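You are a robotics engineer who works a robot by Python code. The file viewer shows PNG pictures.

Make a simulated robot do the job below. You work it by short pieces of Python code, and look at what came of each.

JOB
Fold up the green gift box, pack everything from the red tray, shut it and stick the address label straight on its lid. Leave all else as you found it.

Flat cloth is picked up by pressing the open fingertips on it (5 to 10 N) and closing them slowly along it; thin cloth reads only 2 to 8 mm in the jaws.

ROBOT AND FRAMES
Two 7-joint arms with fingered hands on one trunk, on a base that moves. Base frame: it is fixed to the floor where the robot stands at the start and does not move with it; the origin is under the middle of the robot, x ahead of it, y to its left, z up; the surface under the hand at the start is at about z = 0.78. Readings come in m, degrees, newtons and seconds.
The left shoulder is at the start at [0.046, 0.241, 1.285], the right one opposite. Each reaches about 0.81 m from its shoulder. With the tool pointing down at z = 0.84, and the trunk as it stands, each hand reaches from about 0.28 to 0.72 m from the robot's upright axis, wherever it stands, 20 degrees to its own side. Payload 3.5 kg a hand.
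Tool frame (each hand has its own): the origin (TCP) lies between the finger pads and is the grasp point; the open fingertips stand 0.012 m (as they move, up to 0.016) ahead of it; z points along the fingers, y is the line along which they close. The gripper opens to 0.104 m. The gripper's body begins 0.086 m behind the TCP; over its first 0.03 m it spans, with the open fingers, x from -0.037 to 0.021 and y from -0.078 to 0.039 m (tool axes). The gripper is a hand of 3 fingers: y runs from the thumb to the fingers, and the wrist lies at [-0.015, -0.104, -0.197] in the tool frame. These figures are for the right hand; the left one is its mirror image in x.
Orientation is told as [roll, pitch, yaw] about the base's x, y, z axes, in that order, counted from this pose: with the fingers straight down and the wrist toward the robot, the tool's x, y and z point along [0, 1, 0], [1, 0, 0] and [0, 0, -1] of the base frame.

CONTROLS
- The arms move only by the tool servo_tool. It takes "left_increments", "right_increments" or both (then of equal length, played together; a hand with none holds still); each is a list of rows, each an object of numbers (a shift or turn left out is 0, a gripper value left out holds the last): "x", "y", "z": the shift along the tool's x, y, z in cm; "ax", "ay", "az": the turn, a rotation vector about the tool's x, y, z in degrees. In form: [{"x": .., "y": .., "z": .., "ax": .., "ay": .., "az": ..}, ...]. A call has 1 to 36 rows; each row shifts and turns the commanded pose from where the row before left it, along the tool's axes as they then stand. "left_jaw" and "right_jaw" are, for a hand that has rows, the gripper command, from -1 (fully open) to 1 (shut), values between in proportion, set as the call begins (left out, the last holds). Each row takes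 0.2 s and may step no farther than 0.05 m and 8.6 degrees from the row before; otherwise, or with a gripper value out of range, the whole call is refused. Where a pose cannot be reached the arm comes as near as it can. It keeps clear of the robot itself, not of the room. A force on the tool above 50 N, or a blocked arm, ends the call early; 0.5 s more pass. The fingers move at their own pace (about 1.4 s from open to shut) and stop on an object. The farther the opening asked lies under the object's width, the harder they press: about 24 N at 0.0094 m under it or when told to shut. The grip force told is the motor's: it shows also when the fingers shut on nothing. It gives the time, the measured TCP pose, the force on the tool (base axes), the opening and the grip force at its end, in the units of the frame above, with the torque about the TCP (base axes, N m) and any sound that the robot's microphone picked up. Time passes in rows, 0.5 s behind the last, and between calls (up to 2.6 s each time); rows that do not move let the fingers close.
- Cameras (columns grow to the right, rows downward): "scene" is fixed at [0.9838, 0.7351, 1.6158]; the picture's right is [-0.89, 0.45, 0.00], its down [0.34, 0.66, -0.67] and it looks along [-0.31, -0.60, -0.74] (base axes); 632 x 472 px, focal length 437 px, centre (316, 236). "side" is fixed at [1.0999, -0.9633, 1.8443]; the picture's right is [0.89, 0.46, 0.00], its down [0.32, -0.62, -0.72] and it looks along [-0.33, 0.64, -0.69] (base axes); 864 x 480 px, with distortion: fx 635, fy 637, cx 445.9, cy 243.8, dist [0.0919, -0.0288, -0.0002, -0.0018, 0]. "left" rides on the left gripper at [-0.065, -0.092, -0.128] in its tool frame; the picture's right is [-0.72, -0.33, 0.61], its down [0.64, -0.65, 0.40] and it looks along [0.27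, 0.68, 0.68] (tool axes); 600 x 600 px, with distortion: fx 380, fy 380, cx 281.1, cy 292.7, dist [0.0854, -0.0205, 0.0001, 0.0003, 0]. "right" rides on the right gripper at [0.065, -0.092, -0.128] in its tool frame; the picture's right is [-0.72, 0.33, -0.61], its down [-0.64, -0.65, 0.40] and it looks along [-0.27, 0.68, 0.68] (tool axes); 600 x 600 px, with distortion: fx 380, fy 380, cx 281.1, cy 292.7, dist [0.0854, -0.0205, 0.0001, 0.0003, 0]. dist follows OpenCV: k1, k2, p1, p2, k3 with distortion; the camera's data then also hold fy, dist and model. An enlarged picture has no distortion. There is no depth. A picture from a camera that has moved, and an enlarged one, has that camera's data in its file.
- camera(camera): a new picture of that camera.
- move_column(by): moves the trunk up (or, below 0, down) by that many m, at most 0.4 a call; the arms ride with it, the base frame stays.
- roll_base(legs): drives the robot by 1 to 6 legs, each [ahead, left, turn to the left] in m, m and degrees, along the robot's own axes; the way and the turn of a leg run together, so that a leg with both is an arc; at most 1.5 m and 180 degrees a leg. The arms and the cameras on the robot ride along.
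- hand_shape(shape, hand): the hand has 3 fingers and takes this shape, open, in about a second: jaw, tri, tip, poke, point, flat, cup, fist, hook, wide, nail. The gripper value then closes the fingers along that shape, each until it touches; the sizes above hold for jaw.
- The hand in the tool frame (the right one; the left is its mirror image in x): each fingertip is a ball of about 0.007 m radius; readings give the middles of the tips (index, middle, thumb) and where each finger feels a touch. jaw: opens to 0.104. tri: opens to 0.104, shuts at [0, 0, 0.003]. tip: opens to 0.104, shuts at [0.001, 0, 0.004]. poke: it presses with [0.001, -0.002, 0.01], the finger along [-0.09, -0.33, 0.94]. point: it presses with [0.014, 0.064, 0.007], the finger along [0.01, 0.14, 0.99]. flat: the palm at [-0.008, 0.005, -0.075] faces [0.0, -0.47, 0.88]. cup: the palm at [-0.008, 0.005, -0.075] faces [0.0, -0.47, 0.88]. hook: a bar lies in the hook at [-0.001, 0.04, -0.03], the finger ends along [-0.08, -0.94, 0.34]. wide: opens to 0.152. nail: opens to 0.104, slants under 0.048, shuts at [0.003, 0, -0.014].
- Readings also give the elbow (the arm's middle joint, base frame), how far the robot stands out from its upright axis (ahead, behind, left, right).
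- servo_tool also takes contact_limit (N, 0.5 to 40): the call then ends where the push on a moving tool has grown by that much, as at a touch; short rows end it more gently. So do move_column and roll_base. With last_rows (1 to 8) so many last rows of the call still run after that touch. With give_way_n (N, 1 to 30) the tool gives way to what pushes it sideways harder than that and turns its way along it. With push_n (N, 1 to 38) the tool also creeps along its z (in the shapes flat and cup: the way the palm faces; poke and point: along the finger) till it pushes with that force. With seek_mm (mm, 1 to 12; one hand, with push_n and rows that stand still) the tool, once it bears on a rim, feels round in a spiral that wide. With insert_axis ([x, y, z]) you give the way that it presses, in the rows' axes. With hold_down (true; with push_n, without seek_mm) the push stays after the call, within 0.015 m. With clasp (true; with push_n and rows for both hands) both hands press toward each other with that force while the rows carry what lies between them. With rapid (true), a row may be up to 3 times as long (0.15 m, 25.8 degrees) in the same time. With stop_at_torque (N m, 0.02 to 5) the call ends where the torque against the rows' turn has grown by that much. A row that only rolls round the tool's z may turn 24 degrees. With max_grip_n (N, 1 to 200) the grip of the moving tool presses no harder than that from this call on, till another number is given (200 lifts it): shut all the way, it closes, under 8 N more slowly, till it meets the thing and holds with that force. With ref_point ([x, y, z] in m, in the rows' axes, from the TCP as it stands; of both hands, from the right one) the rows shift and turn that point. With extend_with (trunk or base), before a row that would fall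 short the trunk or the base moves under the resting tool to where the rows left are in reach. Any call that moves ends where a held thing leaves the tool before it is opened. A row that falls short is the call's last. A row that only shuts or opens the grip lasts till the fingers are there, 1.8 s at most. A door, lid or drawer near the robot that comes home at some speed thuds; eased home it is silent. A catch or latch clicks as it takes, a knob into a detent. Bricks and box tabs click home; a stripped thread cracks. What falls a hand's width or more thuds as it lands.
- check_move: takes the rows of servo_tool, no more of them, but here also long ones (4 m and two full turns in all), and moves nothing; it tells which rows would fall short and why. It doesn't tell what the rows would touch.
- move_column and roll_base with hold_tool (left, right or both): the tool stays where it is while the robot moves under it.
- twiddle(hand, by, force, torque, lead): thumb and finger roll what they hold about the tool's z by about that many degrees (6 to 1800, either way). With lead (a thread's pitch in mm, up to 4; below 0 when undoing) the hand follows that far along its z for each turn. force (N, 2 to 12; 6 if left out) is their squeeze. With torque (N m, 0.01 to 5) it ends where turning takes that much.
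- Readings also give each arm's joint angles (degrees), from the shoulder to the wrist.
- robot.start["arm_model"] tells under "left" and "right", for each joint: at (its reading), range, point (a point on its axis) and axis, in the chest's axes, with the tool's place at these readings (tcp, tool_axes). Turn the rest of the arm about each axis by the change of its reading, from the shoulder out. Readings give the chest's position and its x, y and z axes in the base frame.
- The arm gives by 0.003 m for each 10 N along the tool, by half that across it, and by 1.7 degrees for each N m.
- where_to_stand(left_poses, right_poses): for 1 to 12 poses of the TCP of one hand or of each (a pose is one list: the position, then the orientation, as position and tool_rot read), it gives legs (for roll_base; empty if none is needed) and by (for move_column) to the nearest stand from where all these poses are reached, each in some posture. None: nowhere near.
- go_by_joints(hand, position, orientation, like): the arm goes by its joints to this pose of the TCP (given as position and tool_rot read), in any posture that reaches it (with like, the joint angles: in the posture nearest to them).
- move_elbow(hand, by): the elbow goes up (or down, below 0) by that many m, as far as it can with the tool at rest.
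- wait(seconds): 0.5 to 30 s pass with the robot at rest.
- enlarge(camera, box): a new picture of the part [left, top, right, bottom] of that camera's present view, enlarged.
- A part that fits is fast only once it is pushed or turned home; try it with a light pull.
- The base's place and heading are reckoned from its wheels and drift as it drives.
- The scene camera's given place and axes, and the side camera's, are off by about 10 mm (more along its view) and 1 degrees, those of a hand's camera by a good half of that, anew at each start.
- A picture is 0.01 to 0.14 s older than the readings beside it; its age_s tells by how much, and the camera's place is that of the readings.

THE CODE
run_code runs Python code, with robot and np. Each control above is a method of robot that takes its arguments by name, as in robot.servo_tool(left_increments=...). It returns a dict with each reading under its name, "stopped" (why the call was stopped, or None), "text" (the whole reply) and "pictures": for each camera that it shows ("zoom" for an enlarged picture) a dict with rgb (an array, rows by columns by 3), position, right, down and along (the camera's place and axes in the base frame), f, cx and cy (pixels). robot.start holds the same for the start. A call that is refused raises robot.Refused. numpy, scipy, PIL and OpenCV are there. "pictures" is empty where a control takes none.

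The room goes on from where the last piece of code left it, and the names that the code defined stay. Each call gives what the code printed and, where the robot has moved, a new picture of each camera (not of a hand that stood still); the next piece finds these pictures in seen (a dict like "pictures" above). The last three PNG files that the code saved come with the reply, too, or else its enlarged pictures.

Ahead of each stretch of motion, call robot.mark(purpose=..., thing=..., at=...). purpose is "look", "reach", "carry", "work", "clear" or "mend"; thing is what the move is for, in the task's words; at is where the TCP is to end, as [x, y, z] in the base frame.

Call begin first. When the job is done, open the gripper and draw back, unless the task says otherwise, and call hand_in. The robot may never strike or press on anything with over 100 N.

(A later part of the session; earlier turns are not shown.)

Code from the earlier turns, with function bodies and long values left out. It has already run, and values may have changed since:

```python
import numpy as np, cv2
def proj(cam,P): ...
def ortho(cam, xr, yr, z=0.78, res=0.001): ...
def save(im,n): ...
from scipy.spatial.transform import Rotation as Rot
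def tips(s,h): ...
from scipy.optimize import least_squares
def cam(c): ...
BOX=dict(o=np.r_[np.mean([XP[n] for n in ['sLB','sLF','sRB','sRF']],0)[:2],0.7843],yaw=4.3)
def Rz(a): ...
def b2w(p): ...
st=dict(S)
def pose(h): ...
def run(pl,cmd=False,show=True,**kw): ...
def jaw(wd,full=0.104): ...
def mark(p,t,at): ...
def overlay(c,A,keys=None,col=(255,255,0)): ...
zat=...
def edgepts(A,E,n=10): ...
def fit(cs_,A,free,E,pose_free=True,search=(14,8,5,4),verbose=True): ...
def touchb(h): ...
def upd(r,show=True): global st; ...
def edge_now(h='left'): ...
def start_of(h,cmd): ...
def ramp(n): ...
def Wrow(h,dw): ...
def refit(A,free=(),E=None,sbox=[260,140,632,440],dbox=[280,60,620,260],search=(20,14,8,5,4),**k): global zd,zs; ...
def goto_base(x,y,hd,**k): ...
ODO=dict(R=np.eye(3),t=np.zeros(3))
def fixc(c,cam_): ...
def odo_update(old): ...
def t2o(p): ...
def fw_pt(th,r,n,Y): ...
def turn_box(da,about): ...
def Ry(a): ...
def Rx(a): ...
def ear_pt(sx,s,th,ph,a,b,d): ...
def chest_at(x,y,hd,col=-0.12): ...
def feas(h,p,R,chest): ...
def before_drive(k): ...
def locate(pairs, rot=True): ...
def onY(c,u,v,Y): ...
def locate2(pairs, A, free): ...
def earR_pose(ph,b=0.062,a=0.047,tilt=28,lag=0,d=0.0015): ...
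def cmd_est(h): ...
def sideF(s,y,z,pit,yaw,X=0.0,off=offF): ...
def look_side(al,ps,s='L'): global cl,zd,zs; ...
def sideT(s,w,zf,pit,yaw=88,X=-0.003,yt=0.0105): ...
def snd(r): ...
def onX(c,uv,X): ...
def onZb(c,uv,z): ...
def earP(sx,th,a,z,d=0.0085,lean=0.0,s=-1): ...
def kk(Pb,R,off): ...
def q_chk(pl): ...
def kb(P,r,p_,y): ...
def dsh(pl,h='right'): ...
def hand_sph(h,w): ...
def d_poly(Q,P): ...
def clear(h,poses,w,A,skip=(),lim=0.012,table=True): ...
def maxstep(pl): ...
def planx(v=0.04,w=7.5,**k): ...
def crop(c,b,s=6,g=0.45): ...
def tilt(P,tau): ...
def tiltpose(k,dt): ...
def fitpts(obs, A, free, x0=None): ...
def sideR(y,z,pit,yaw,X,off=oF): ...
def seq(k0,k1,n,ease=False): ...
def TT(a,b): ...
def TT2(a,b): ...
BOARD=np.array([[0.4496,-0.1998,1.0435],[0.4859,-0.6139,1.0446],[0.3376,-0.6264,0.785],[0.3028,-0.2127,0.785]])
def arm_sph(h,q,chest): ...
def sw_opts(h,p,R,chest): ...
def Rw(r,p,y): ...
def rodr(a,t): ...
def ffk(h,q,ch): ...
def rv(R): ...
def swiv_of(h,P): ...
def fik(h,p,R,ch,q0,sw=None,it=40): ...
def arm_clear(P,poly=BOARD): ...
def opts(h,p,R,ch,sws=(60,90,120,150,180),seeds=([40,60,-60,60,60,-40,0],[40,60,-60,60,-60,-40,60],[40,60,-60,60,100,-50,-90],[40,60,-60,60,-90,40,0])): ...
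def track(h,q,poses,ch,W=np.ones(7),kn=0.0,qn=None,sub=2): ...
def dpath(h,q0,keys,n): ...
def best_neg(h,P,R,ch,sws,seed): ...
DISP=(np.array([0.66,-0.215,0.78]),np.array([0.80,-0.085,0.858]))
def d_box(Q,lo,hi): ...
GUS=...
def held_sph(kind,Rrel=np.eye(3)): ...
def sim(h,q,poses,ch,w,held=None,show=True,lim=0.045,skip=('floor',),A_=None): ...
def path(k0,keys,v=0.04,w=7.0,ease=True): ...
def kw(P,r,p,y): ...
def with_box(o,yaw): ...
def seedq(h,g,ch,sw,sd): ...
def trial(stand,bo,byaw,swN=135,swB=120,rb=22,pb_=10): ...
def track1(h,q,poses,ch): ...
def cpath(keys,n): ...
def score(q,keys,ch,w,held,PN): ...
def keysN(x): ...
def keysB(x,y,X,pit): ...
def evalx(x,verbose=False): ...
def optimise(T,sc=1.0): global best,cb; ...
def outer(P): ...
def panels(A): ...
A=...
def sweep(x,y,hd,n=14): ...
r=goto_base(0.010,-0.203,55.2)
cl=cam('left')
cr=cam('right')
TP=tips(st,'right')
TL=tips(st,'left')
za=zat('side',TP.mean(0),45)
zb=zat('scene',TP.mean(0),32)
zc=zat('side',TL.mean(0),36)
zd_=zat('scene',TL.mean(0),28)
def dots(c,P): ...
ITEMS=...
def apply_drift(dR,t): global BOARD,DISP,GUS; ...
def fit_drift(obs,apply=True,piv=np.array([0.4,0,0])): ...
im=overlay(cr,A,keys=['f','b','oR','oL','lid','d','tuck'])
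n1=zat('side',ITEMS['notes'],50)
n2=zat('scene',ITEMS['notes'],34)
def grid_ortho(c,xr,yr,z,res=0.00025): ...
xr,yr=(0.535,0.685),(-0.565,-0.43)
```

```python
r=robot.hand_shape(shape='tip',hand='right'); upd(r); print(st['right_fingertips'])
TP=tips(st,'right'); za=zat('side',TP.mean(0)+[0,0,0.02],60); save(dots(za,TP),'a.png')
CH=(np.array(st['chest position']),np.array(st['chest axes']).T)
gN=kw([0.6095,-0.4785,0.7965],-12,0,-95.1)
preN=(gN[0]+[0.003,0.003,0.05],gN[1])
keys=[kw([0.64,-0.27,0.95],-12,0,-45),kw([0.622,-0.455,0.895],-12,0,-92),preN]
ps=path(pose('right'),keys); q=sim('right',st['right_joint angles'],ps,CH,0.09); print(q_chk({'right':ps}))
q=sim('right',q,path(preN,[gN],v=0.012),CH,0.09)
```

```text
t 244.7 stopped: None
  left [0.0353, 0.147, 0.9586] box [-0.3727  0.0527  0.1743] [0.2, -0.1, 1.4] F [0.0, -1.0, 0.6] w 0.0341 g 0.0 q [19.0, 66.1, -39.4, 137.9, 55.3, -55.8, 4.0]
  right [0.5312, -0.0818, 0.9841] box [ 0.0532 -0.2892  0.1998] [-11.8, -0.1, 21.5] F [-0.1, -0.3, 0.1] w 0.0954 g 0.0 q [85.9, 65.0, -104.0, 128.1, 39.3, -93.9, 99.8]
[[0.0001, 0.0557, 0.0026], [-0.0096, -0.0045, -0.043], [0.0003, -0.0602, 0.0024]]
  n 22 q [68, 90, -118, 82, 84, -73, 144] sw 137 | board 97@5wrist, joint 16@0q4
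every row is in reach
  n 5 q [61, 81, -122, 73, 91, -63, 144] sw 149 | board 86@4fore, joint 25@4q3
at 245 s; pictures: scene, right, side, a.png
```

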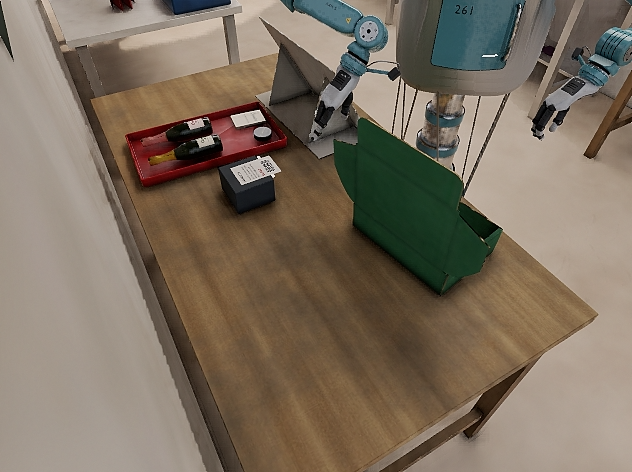

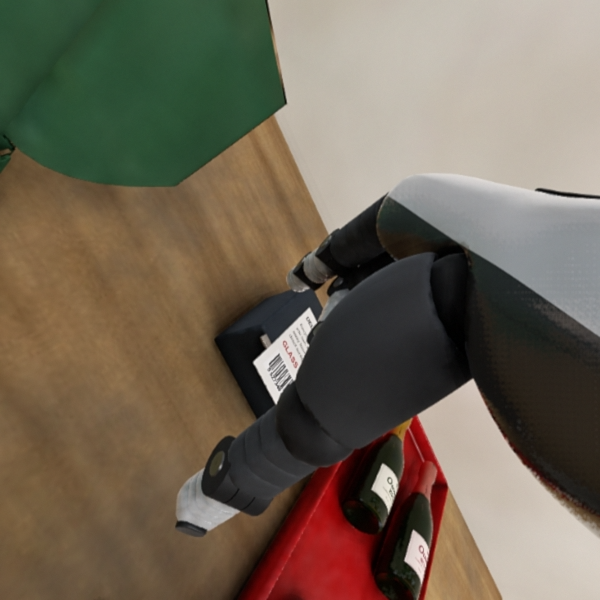

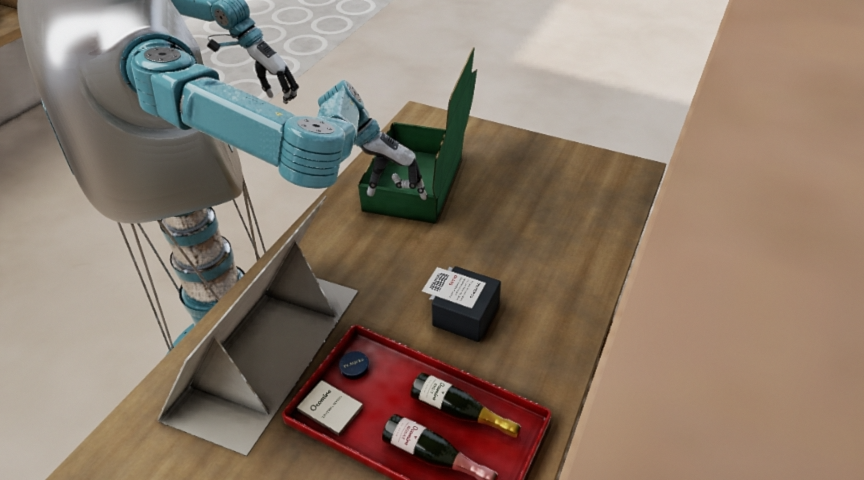

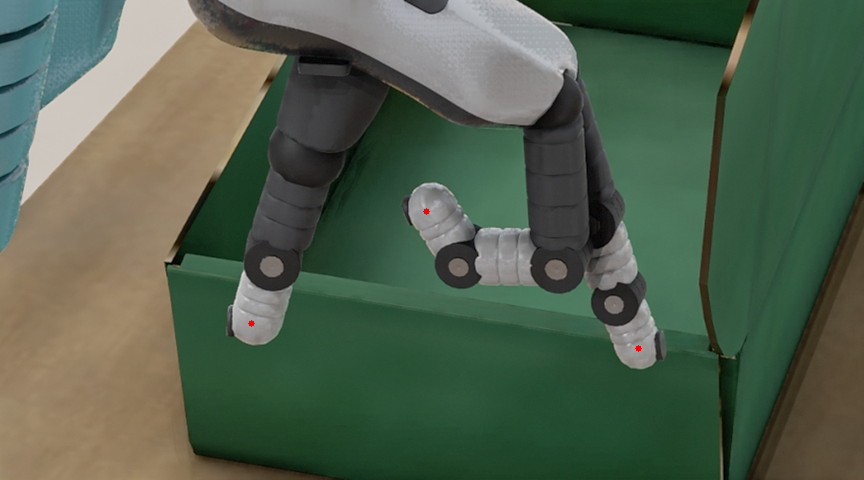

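```python
import inspect
names=['upd','pose','tips','kw','kb','kk','plan','planx','path','seq','run','args_of','q_chk','maxstep','wrow','Wrow','ramp','jaw','mark','goto_base','sweep','chest_at','ffk','fik','track','swiv_of','seedq','sim','held_sph','hand_sph','clear','dsh','cam','Z','zat','dots','proj','onz','onZb','T2','ortho','grid_ortho','save','panels','overlay','fitpts','fit_drift','keysN','keysB','Rw','RB','b2w','w2b']
cs=cam('scene'); cd=cam('side'); cr=cam('right')
save(cs['rgb'],'a.png'); save(cd['rgb'],'b.png'); save(cr['rgb'],'c.png')
```

```text
at 245 s; pictures: a.png, b.png, c.png
```

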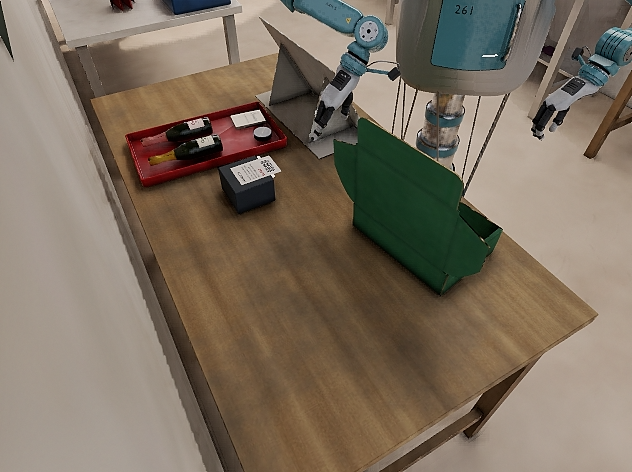

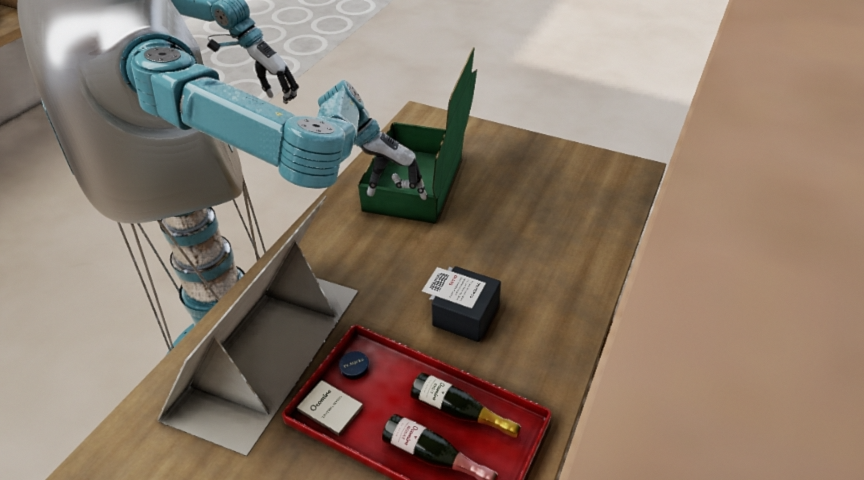

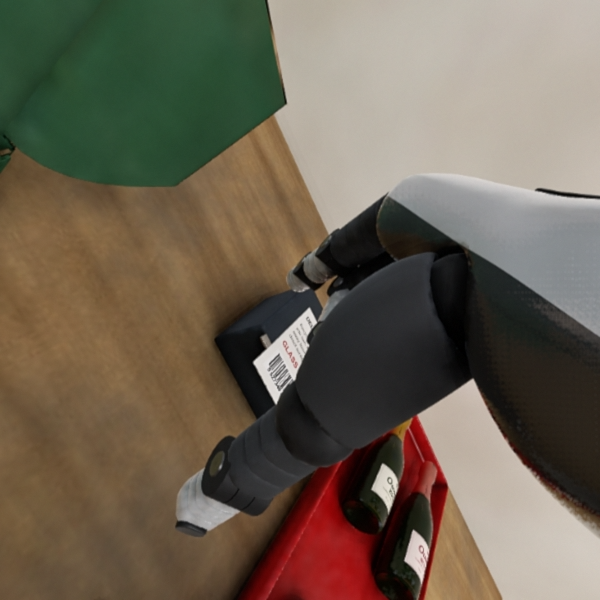

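```python
N4=np.array([ITEMS[k] for k in('nbNL','nbFL','nbFR','nbNR')])
Pm=np.vstack([N4,ITEMS['tin']])
a=zat('side',[0.61,-0.45,0.8],75); b=zat('scene',[0.61,-0.45,0.8],50)
save(dots(a,Pm),'a.png'); save(dots(b,Pm),'b.png')
q0=st['right_joint angles']
keys=[kw([0.64,-0.27,0.95],-12,0,-45), kw([0.622,-0.455,0.895],-12,0,-92), preN]
ps=path(pose('right'),keys)
q1=sim('right',q0,ps,CH,0.09)
print(st['right_fingertips'],st['right_grip_width'])
cl=cam('left'); save(cl['rgb'],'c.png')
```

```text
n 22 q [68, 90, -118, 82, 84, -73, 144] sw 137 | board 97@5wrist, joint 16@0q4
[[0.0001, 0.0557, 0.0026], [-0.0096, -0.0045, -0.043], [0.0003, -0.0602, 0.0024]] 0.0954
at 245 s; pictures: a.png, b.png, c.png
```

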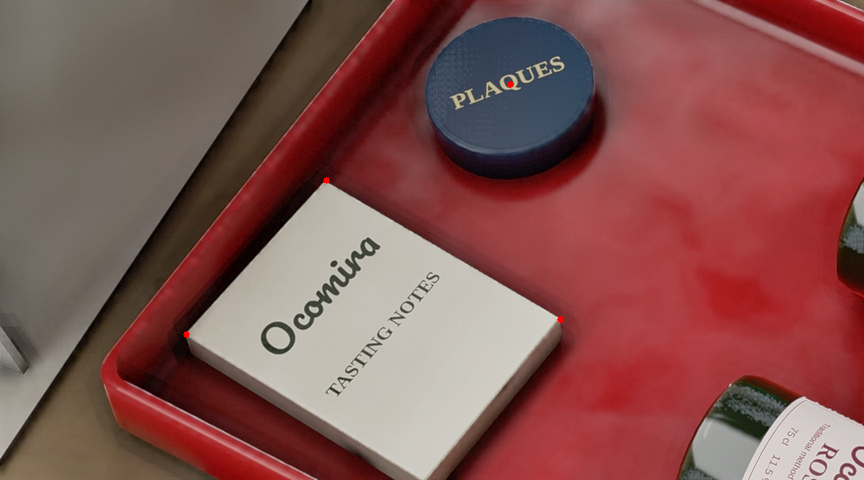

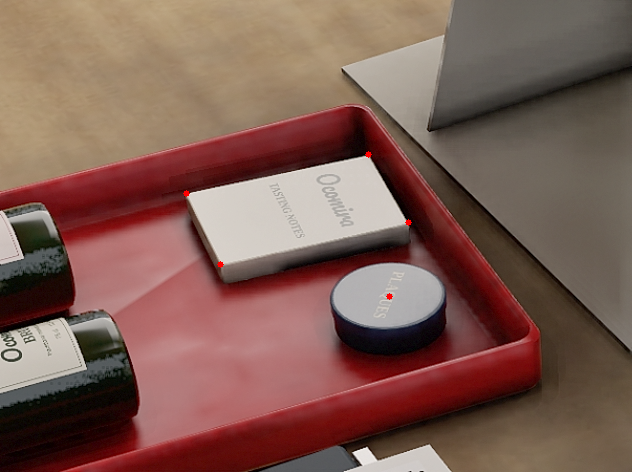

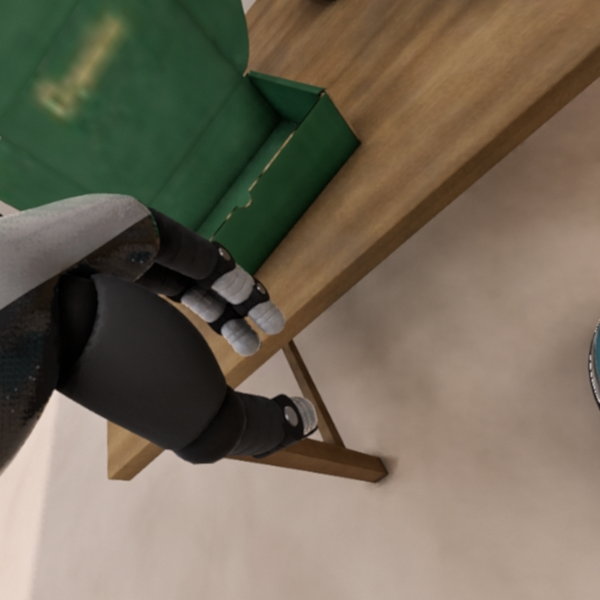

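```python
gN=kw([0.6095,-0.4805,0.7965],-12,0,-95.1)
preN=kw([0.6115,-0.4795,0.8335],-12,0,-95.1)
keys=[kw([0.64,-0.27,0.95],-12,0,-45), kw([0.620,-0.46,0.89],-12,0,-92), preN]
ps=path(pose('right'),keys)
q1=sim('right',q0,ps,CH,0.09)
print(q_chk({'right':ps}))
mark('reach','tasting notes box',gN[0])
r=run({'right':ps},right_jaw=jaw(0.084))
print(st['right_fingertips'],st['right_grip_width'],tips(st,'right').round(4))
T=tips(st,'right')
a=zat('side',[0.61,-0.47,0.82],75); b=zat('scene',[0.61,-0.47,0.82],50)
save(dots(a,np.vstack([N4,T])),'a.png'); save(dots(b,np.vstack([N4,T])),'b.png')
cr=cam('right'); save(dots(cr,np.vstack([Pm,T])),'c.png')
```

```text
n 22 q [66, 88, -120, 80, 86, -70, 144] sw 140 | board 98@21fore, joint 16@0q4
every row is in reach
t 249.6 stopped: None
  left [0.0353, 0.147, 0.9586] box [-0.3727  0.0527  0.1743] [0.2, -0.1, 1.4] F [-0.7, -0.5, -0.2] w 0.0341 g 0.1 q [19.0, 66.1, -39.4, 137.9, 55.3, -55.8, 4.0]
  right [0.6126, -0.4805, 0.8367] box [ 0.0358 -0.6958  0.0524] [-12.1, 0.0, -94.8] F [-0.3, -0.4, 1.0] w 0.084 g 0.1 q [64.5, 88.2, -117.3, 79.8, 85.1, -70.4, 143.8]
   right joints allow a turn about the tool's z of [60.0, -190.0]
[[0.0002, 0.0484, 0.0044], [-0.0091, -0.0036, -0.047], [-0.0004, -0.0504, 0.0029]] 0.084 [[ 0.6078 -0.5287  0.8324]
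 [ 0.6139 -0.477   0.8846]
 [ 0.6158 -0.4302  0.8339]]
at 250 s; pictures: scene, right, side, a.png, b.png, c.png
```

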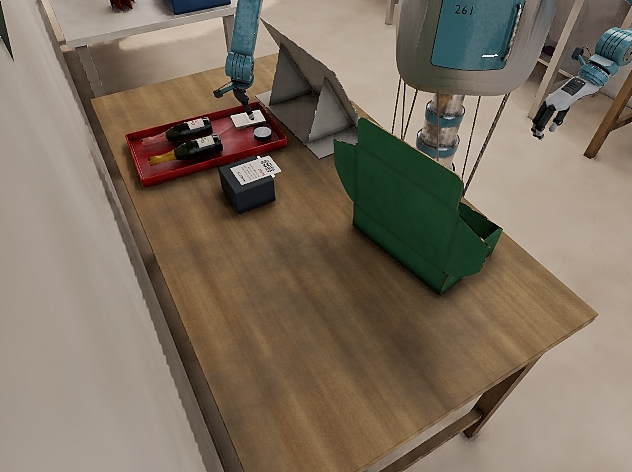

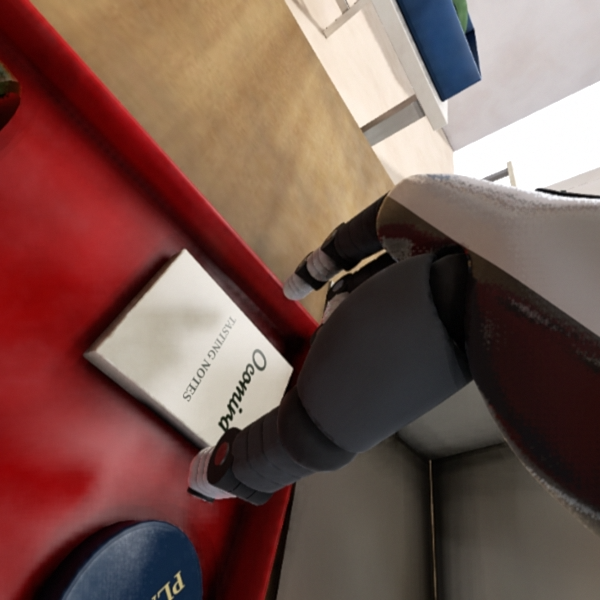

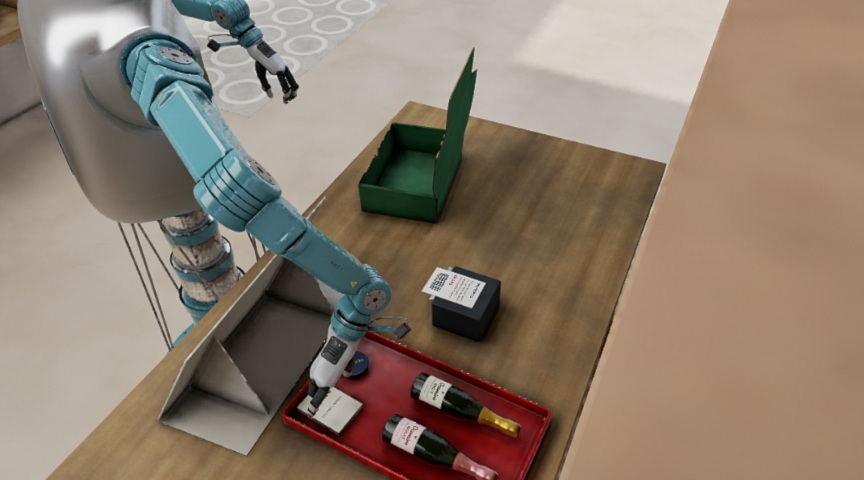

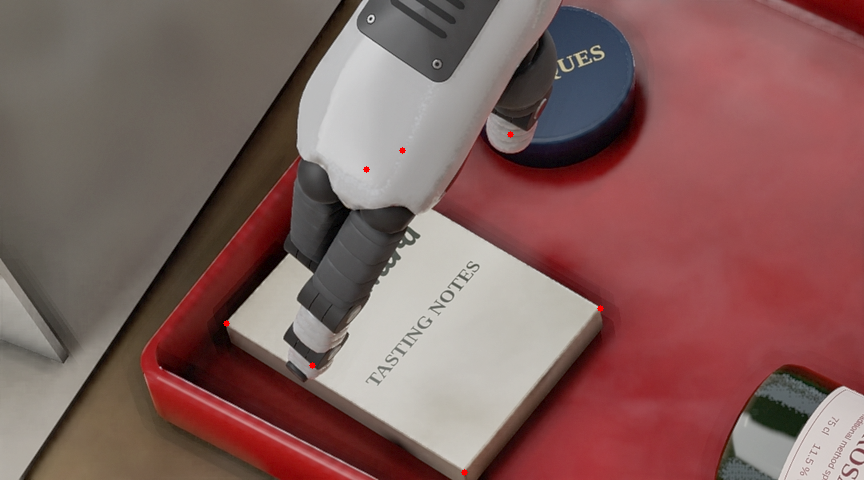

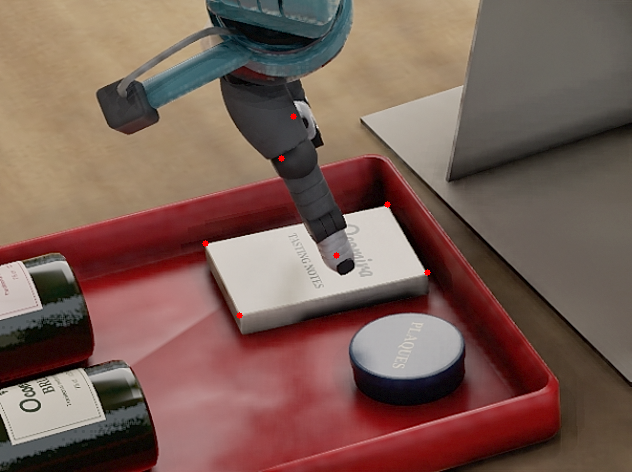

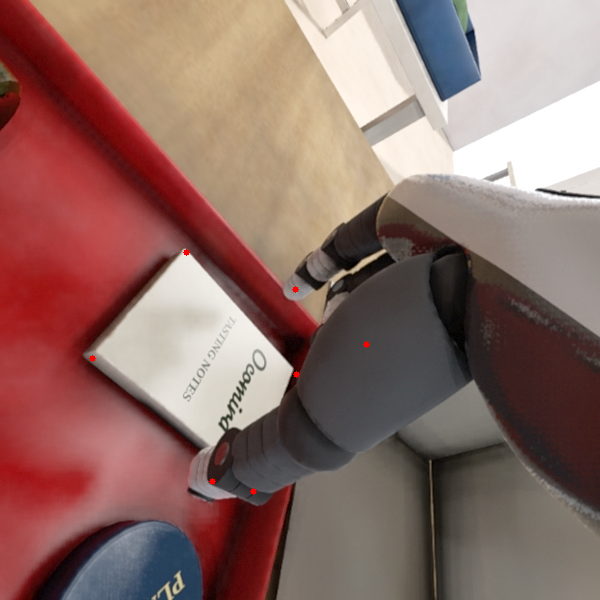

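```python
gN=kw([0.6108,-0.4817,0.7965],-12,0,-95.1)
mark('reach','tasting notes box',gN[0])
r=run({'right':seq(pose('right'),gN,8)},contact_limit=3)
print(tips(st,'right').round(4),st.get('right_touch'))
T=tips(st,'right')
a=zat('side',[0.61,-0.47,0.81],75); 
save(dots(a,np.vstack([N4,T])),'a.png')
```

```text
t 252.0 stopped: stopped in row 8 (right hand): the force on the tool changed by as much as was asked; the commanded pose now lies on the row's line, as far along as the tool got
  left [0.0352, 0.147, 0.9585] box [-0.3728  0.0527  0.1742] [0.2, -0.1, 1.4] F [-0.7, -0.3, -0.4] w 0.0341 g 0.1 q [19.0, 66.1, -39.4, 137.9, 55.3, -55.8, 4.0]
  right [0.6101, -0.4815, 0.7951] box [ 0.0331 -0.6961  0.0108] [-12.1, 0.0, -95.3] F [-0.5, -0.8, 0.9] w 0.0842 g 0.0 q [58.2, 80.7, -119.3, 71.7, 90.8, -63.1, 143.1]
   right_touch [None, None, [0.0024, -0.0563, 0.0101]]
   right joints allow a turn about the tool's z of [40.0, -90.0]
   stopped in row 8 (right hand) the force on the tool changed by as much as was asked; the commanded pose now lies on the row's line, as far along as the tool got
[[ 0.6049 -0.5296  0.7908]
 [ 0.6114 -0.478   0.843 ]
 [ 0.6138 -0.4312  0.7923]] [None, None, [0.0024, -0.0563, 0.0101]]
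at 252 s; pictures: scene, right, side, a.png
```

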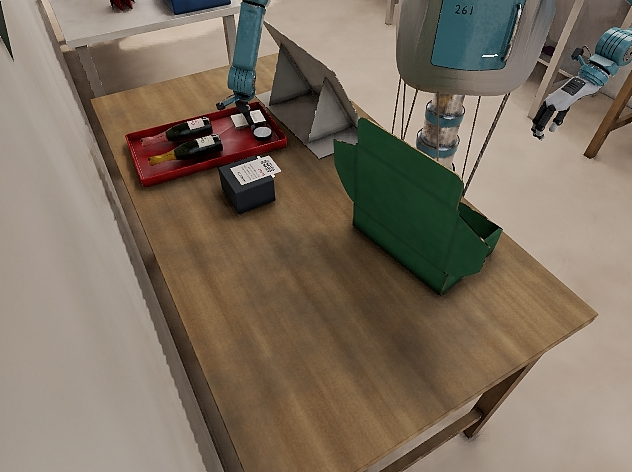

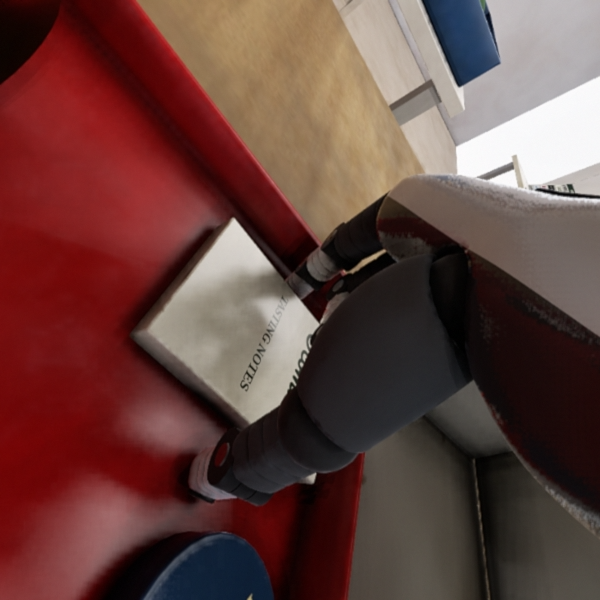

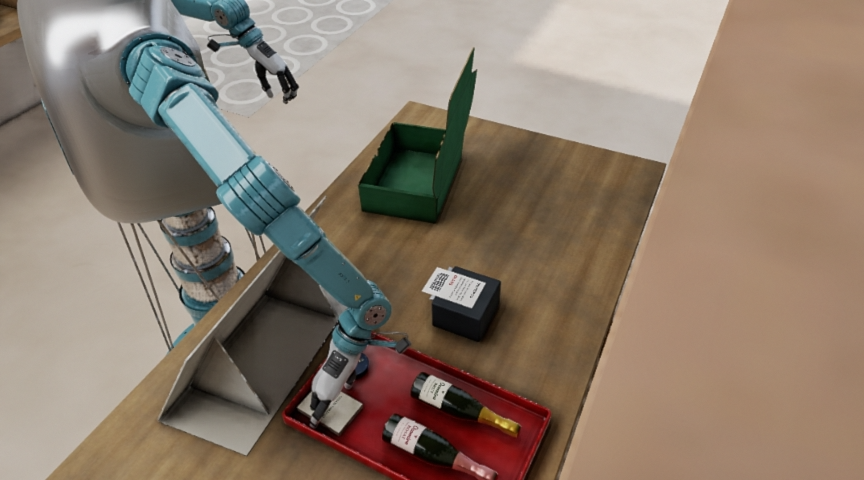

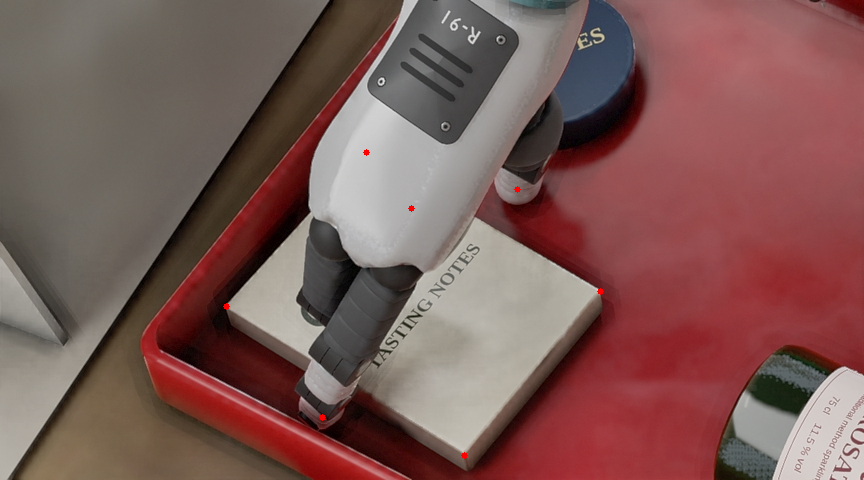

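```python
g=kw([0.6112,-0.4838,0.7968],-12,0,-95.1)
mark('reach','tasting notes box',g[0])
r=run({'right':[g]*5},right_jaw=1,max_grip_n=10)
print(tips(st,'right').round(4),st.get('right_touch'),st['right_fingertips'])
T=tips(st,'right')
a=zat('side',[0.61,-0.47,0.81],75); 
save(dots(a,np.vstack([N4,T])),'a.png')
```

```text
t 253.5 stopped: None
  left [0.0352, 0.147, 0.9585] box [-0.3728  0.0527  0.1742] [0.2, -0.1, 1.4] F [0.4, 0.8, -0.4] w 0.0341 g 0.0 q [19.0, 66.1, -39.4, 137.9, 55.3, -55.8, 4.0]
  right [0.6117, -0.4858, 0.7971] box [ 0.0336 -0.7007  0.0128] [-12.0, -0.1, -95.3] F [-0.5, -0.6, 0.4] w 0.0654 g 9.8 q [58.2, 80.9, -119.3, 71.6, 90.8, -63.1, 142.8]
   left_mean force [0.09, -0.01, 0.01]
   right_mean force [0.04, -0.33, -0.03]
   right_touch [[0.0009, 0.0334, 0.004], None, [-0.0001, -0.037, 0.0028]]
   right joints allow a turn about the tool's z of [50.0, -90.0]
[[ 0.6075 -0.5225  0.7933]
 [ 0.6133 -0.4815  0.8487]
 [ 0.6141 -0.4445  0.7937]] [[0.0009, 0.0334, 0.004], None, [-0.0001, -0.037, 0.0028]] [[0.0, 0.0369, 0.0039], [-0.0095, -0.0043, -0.0507], [-0.0007, -0.0414, 0.0036]]
at 253 s; pictures: scene, right, side, a.png
```

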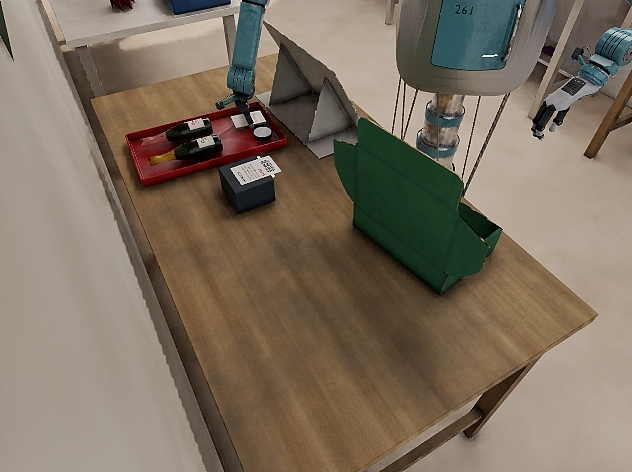

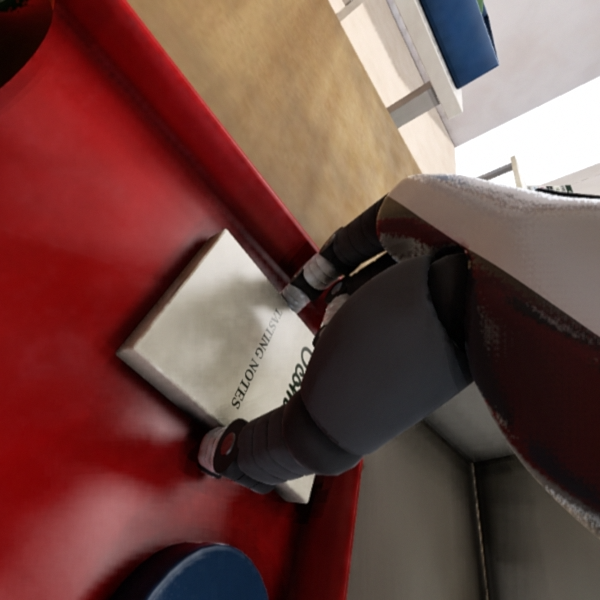

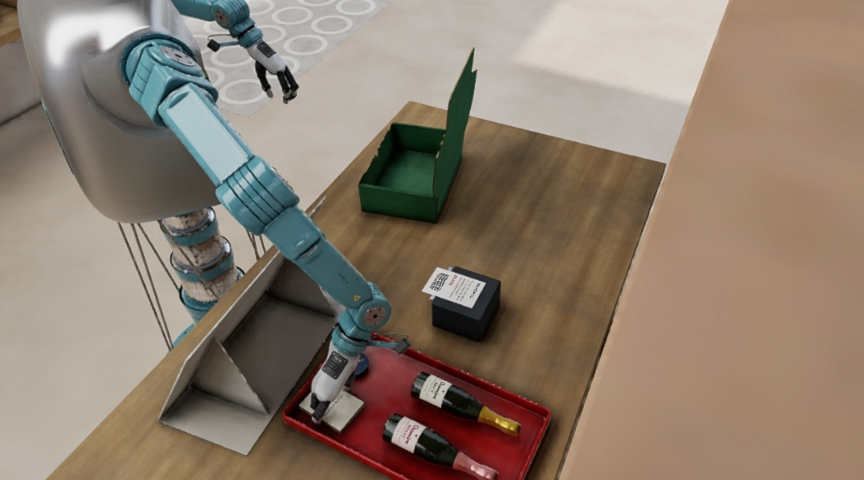

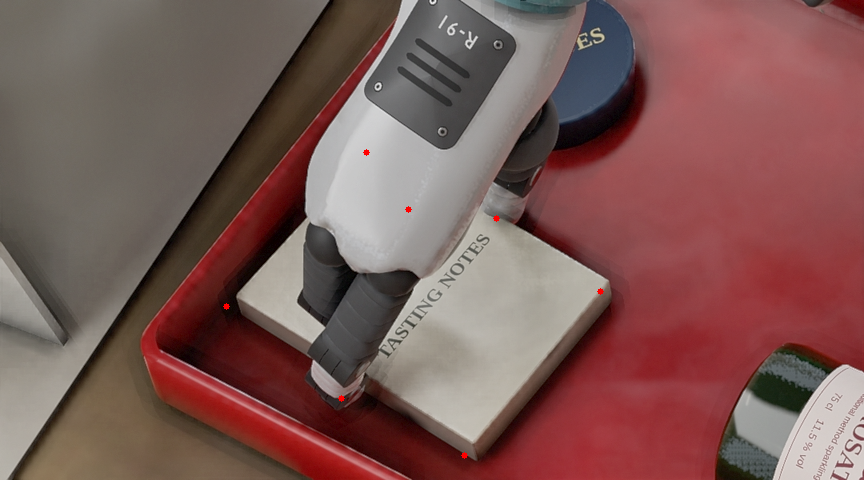

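```python
q0=st['right_joint angles']
Rrel=Rot.from_euler('y',-12,degrees=True).as_matrix()
# notes orientation in the tool frame
Rn=pose('right')[1].T@Rz(-5.1); print(Rn.round(2))
hN=held_sph('notes',Rn)
keys=[kw([0.6135,-0.483,0.835],-12,0,-95.1),kw([0.625,-0.455,0.895],-12,0,-90),kw([0.645,-0.28,0.94],-12,0,-43),kw([0.512,-0.058,0.94],-12,0,23),kb([0.0,0.01,0.135],-12,0,75),kb([0.023,0.054,0.075],-12,0,90),kb([0.025,0.058,0.035],-12,0,90)]
ps=path(pose('right'),keys,v=0.04,w=7.5)
q1=sim('right',q0,ps,CH,0.066,held=hN)
pd=seq(ps[-1],kb([0.025,0.058,0.0125],-12,0,90),4)
q2=sim('right',q1,pd,CH,0.08,held=hN)
print(q_chk({'right':ps[:36]}))
```

```text
[[ 0.98 -0.   -0.21]
 [-0.   -1.    0.  ]
 [-0.21 -0.   -0.98]]
  n 40 q [73, 8, -113, 43, 81, -19, -3] sw 107 | board 69@18wrist, b 24@39item, lid 30@36item, oL 16@39midP, iL 9@39idxP, dR 17@23midP, joint 19@19q6
  n 4 q [68, 5, -108, 34, 89, -18, -17] sw 102 | board 110@3upper, f 38@3cam, b 22@3item, oL 13@1midP, iL 6@3idxP, joint 28@3q2
every row is in reach
at 253 s; pictures: scene, side
```

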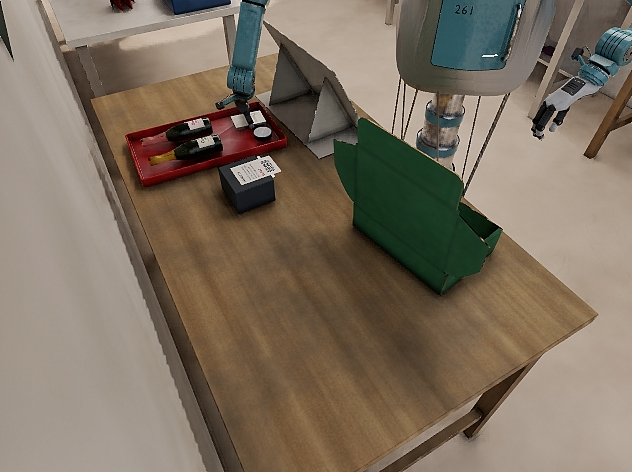

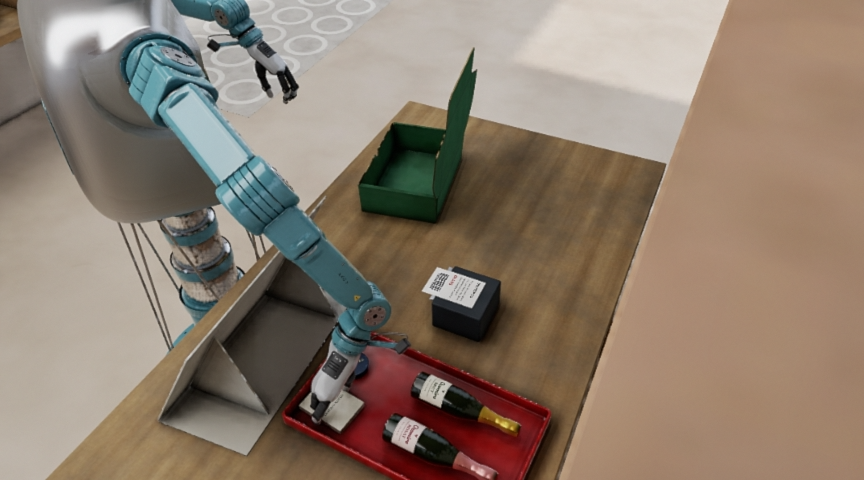

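```python
up=kw([0.622,-0.468,0.872],-12,0,-92)
ps=path(pose('right'),[kw([0.6135,-0.484,0.83],-12,0,-95.1),up],v=0.016,w=7)
print(len(ps))
mark('carry','tasting notes box',b2w([0.025,0.058,0.0125]))
r=run({'right':ps})
print(st.get('right_touch'))
a=zat('side',up[0],75); b=zat('scene',up[0],50)
p,R=pose('right')
NB=np.array([[x,y,z] for z in(0.0072,-0.0072) for x,y in((-0.0495,-0.0348),(0.0495,-0.0348),(0.0495,0.0348),(-0.0495,0.0348))])
NBw=p+R@np.array([0,-0.002,0.0045])+NB@(R@Rn).T
save(dots(a,NBw),'a.png'); save(dots(b,NBw),'b.png')
```

```text
5
t 255.0 stopped: None
  left [0.0353, 0.147, 0.9586] box [-0.3727  0.0527  0.1743] [0.2, -0.1, 1.4] F [0.0, 0.0, -0.2] w 0.0341 g 0.0 q [19.0, 66.1, -39.4, 137.9, 55.3, -55.8, 4.0]
  right [0.6202, -0.4661, 0.8716] box [ 0.0466 -0.6836  0.0873] [-11.7, -0.1, -91.8] F [-0.5, 0.8, -0.2] w 0.0632 g 10.5 q [66.5, 92.7, -110.6, 86.0, 79.8, -78.3, 143.2]
   right_touch [[0.0004, 0.0325, 0.0038], None, [0.0001, -0.0369, 0.0025]]
   right joints allow a turn about the tool's z of [80.0, -210.0]
[[0.0004, 0.0325, 0.0038], None, [0.0001, -0.0369, 0.0025]]
at 255 s; pictures: scene, right, side, a.png, b.png
```

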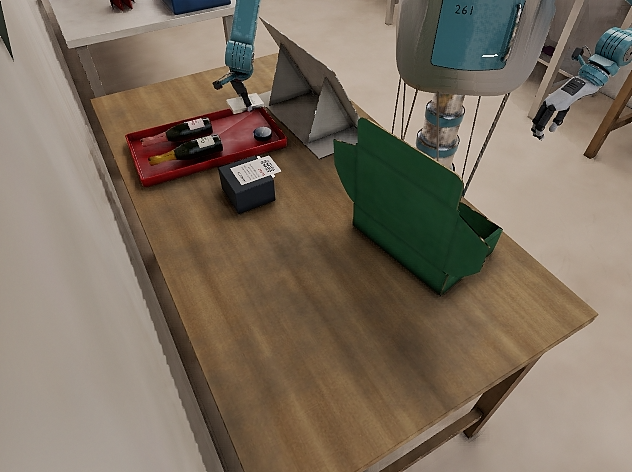

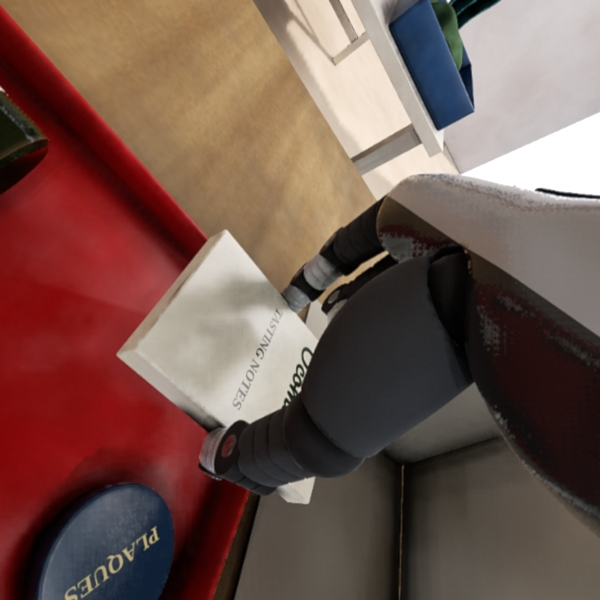

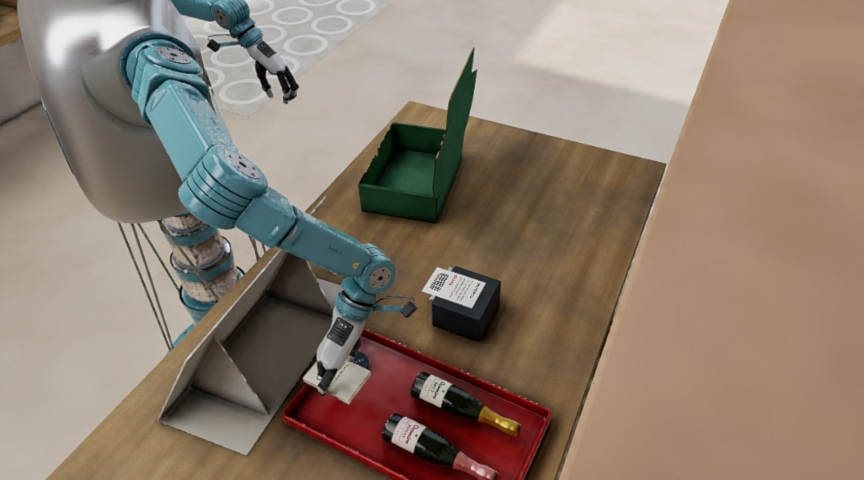

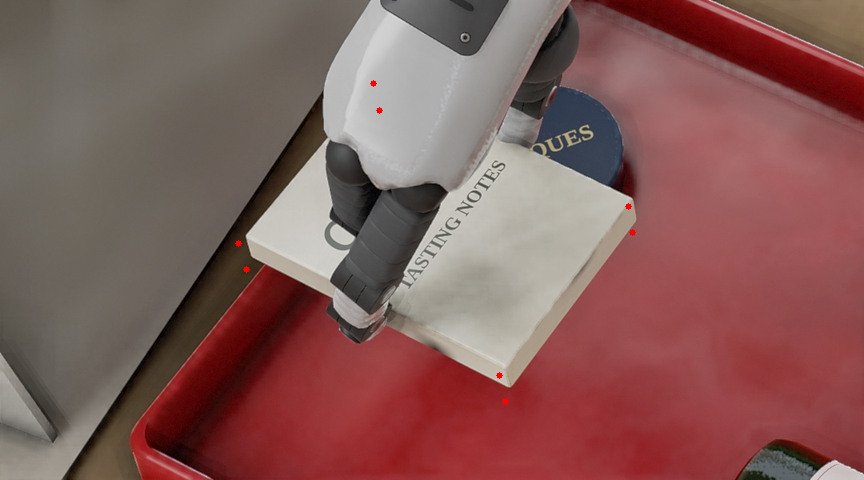

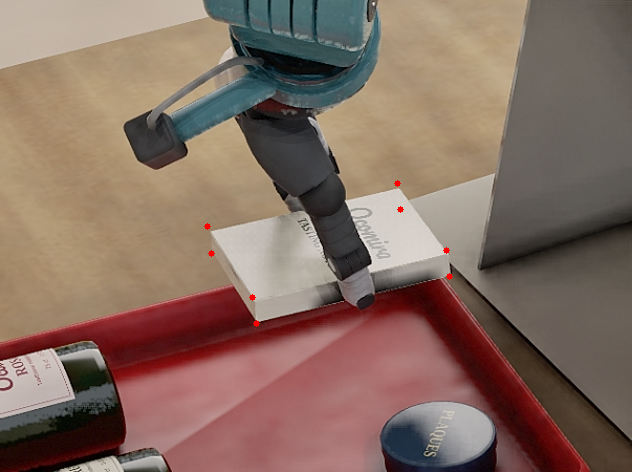

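```python
q0=st['right_joint angles']
keys=[kw([0.642,-0.29,0.94],-12,0,-45),kw([0.500,-0.066,0.94],-12,0,23),kb([-0.005,0.005,0.135],-12,0,74),kb([0.022,0.053,0.075],-12,0,90),kb([0.025,0.057,0.032],-12,0,90)]
ps=path(pose('right'),keys,v=0.045,w=8)
q1=sim('right',q0,ps,CH,0.066,held=hN)
print(len(ps),q_chk({'right':ps[:36]}))
```

```text
n 37 q [72, 8, -113, 43, 82, -19, -4] sw 107 | board 58@16wrist, b 24@36item, lid 31@33item, oL 17@36idxP, iL 10@36idxP, dR 30@20idxP, joint 18@17q6
37 every row is in reach
at 255 s; pictures: scene, side
```

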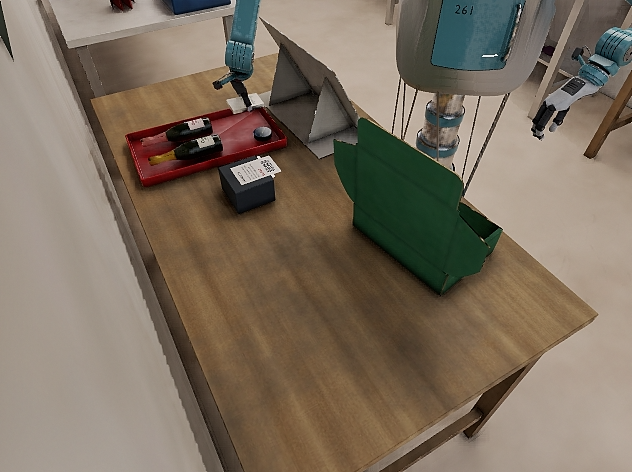

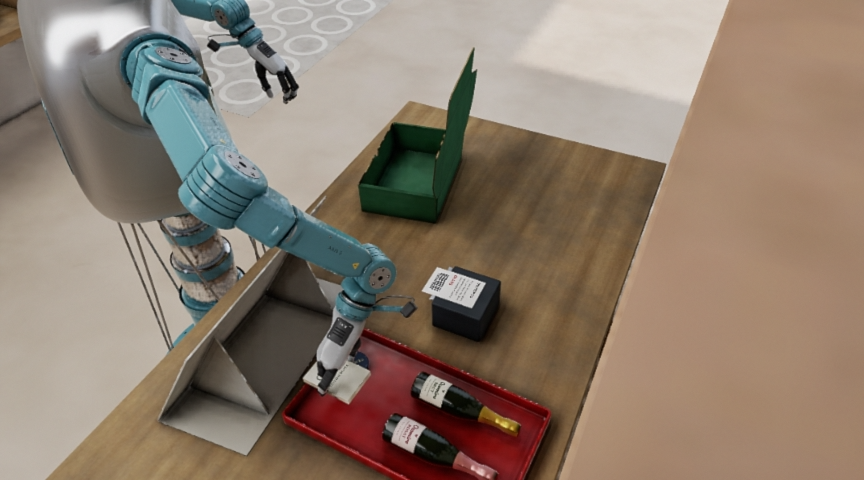

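```python
keys=[kw([0.642,-0.29,0.94],-12,0,-45),kw([0.500,-0.066,0.94],-12,0,23),kb([-0.005,0.005,0.135],-12,0,74),kb([0.022,0.053,0.08],-12,0,89),kb([0.025,0.057,0.045],-12,0,90)]
ps=path(pose('right'),keys,v=0.047,w=8.3)
print(len(ps))
if len(ps)<=36:
    q1=sim('right',q0,ps,CH,0.066,held=hN)
    mark('carry','tasting notes box',b2w([0.025,0.058,0.0125]))
    r=run({'right':ps})
    cr=cam('right'); save(overlay(cr,A,keys=['f','b','iL','floor']),'a.png')
    a=zat('side',b2w([0,0,0.05]),100); save(overlay(a,A),'b.png')
```

```text
36
  n 36 q [74, 10, -114, 47, 78, -20, 2] sw 108 | board 59@15wrist, b 25@35item, lid 30@33item, oL 17@35idxP, iL 10@35idxP, dR 30@20midP, joint 18@17q6
t 262.5 stopped: None
  left [0.0353, 0.1471, 0.9586] box [-0.3727  0.0528  0.1743] [0.2, -0.1, 1.4] F [-0.3, -0.1, 0.7] w 0.0341 g 0.0 q [19.0, 66.1, -39.4, 137.9, 55.3, -55.8, 4.0]
  right [0.4229, 0.2479, 0.8302] box [0.0278 0.0569 0.0459] [-11.8, -0.1, 103.8] F [0.4, 0.0, -0.6] w 0.0642 g 10.0 q [73.9, 9.5, -112.6, 45.5, 80.4, -19.8, -1.6]
   right_touch [[0.0005, 0.0335, 0.0042], None, [-0.0003, -0.037, 0.0024]]
   right joints allow a turn about the tool's z of [0.0, 0.0]
at 263 s; pictures: scene, right, side, a.png, b.png
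```

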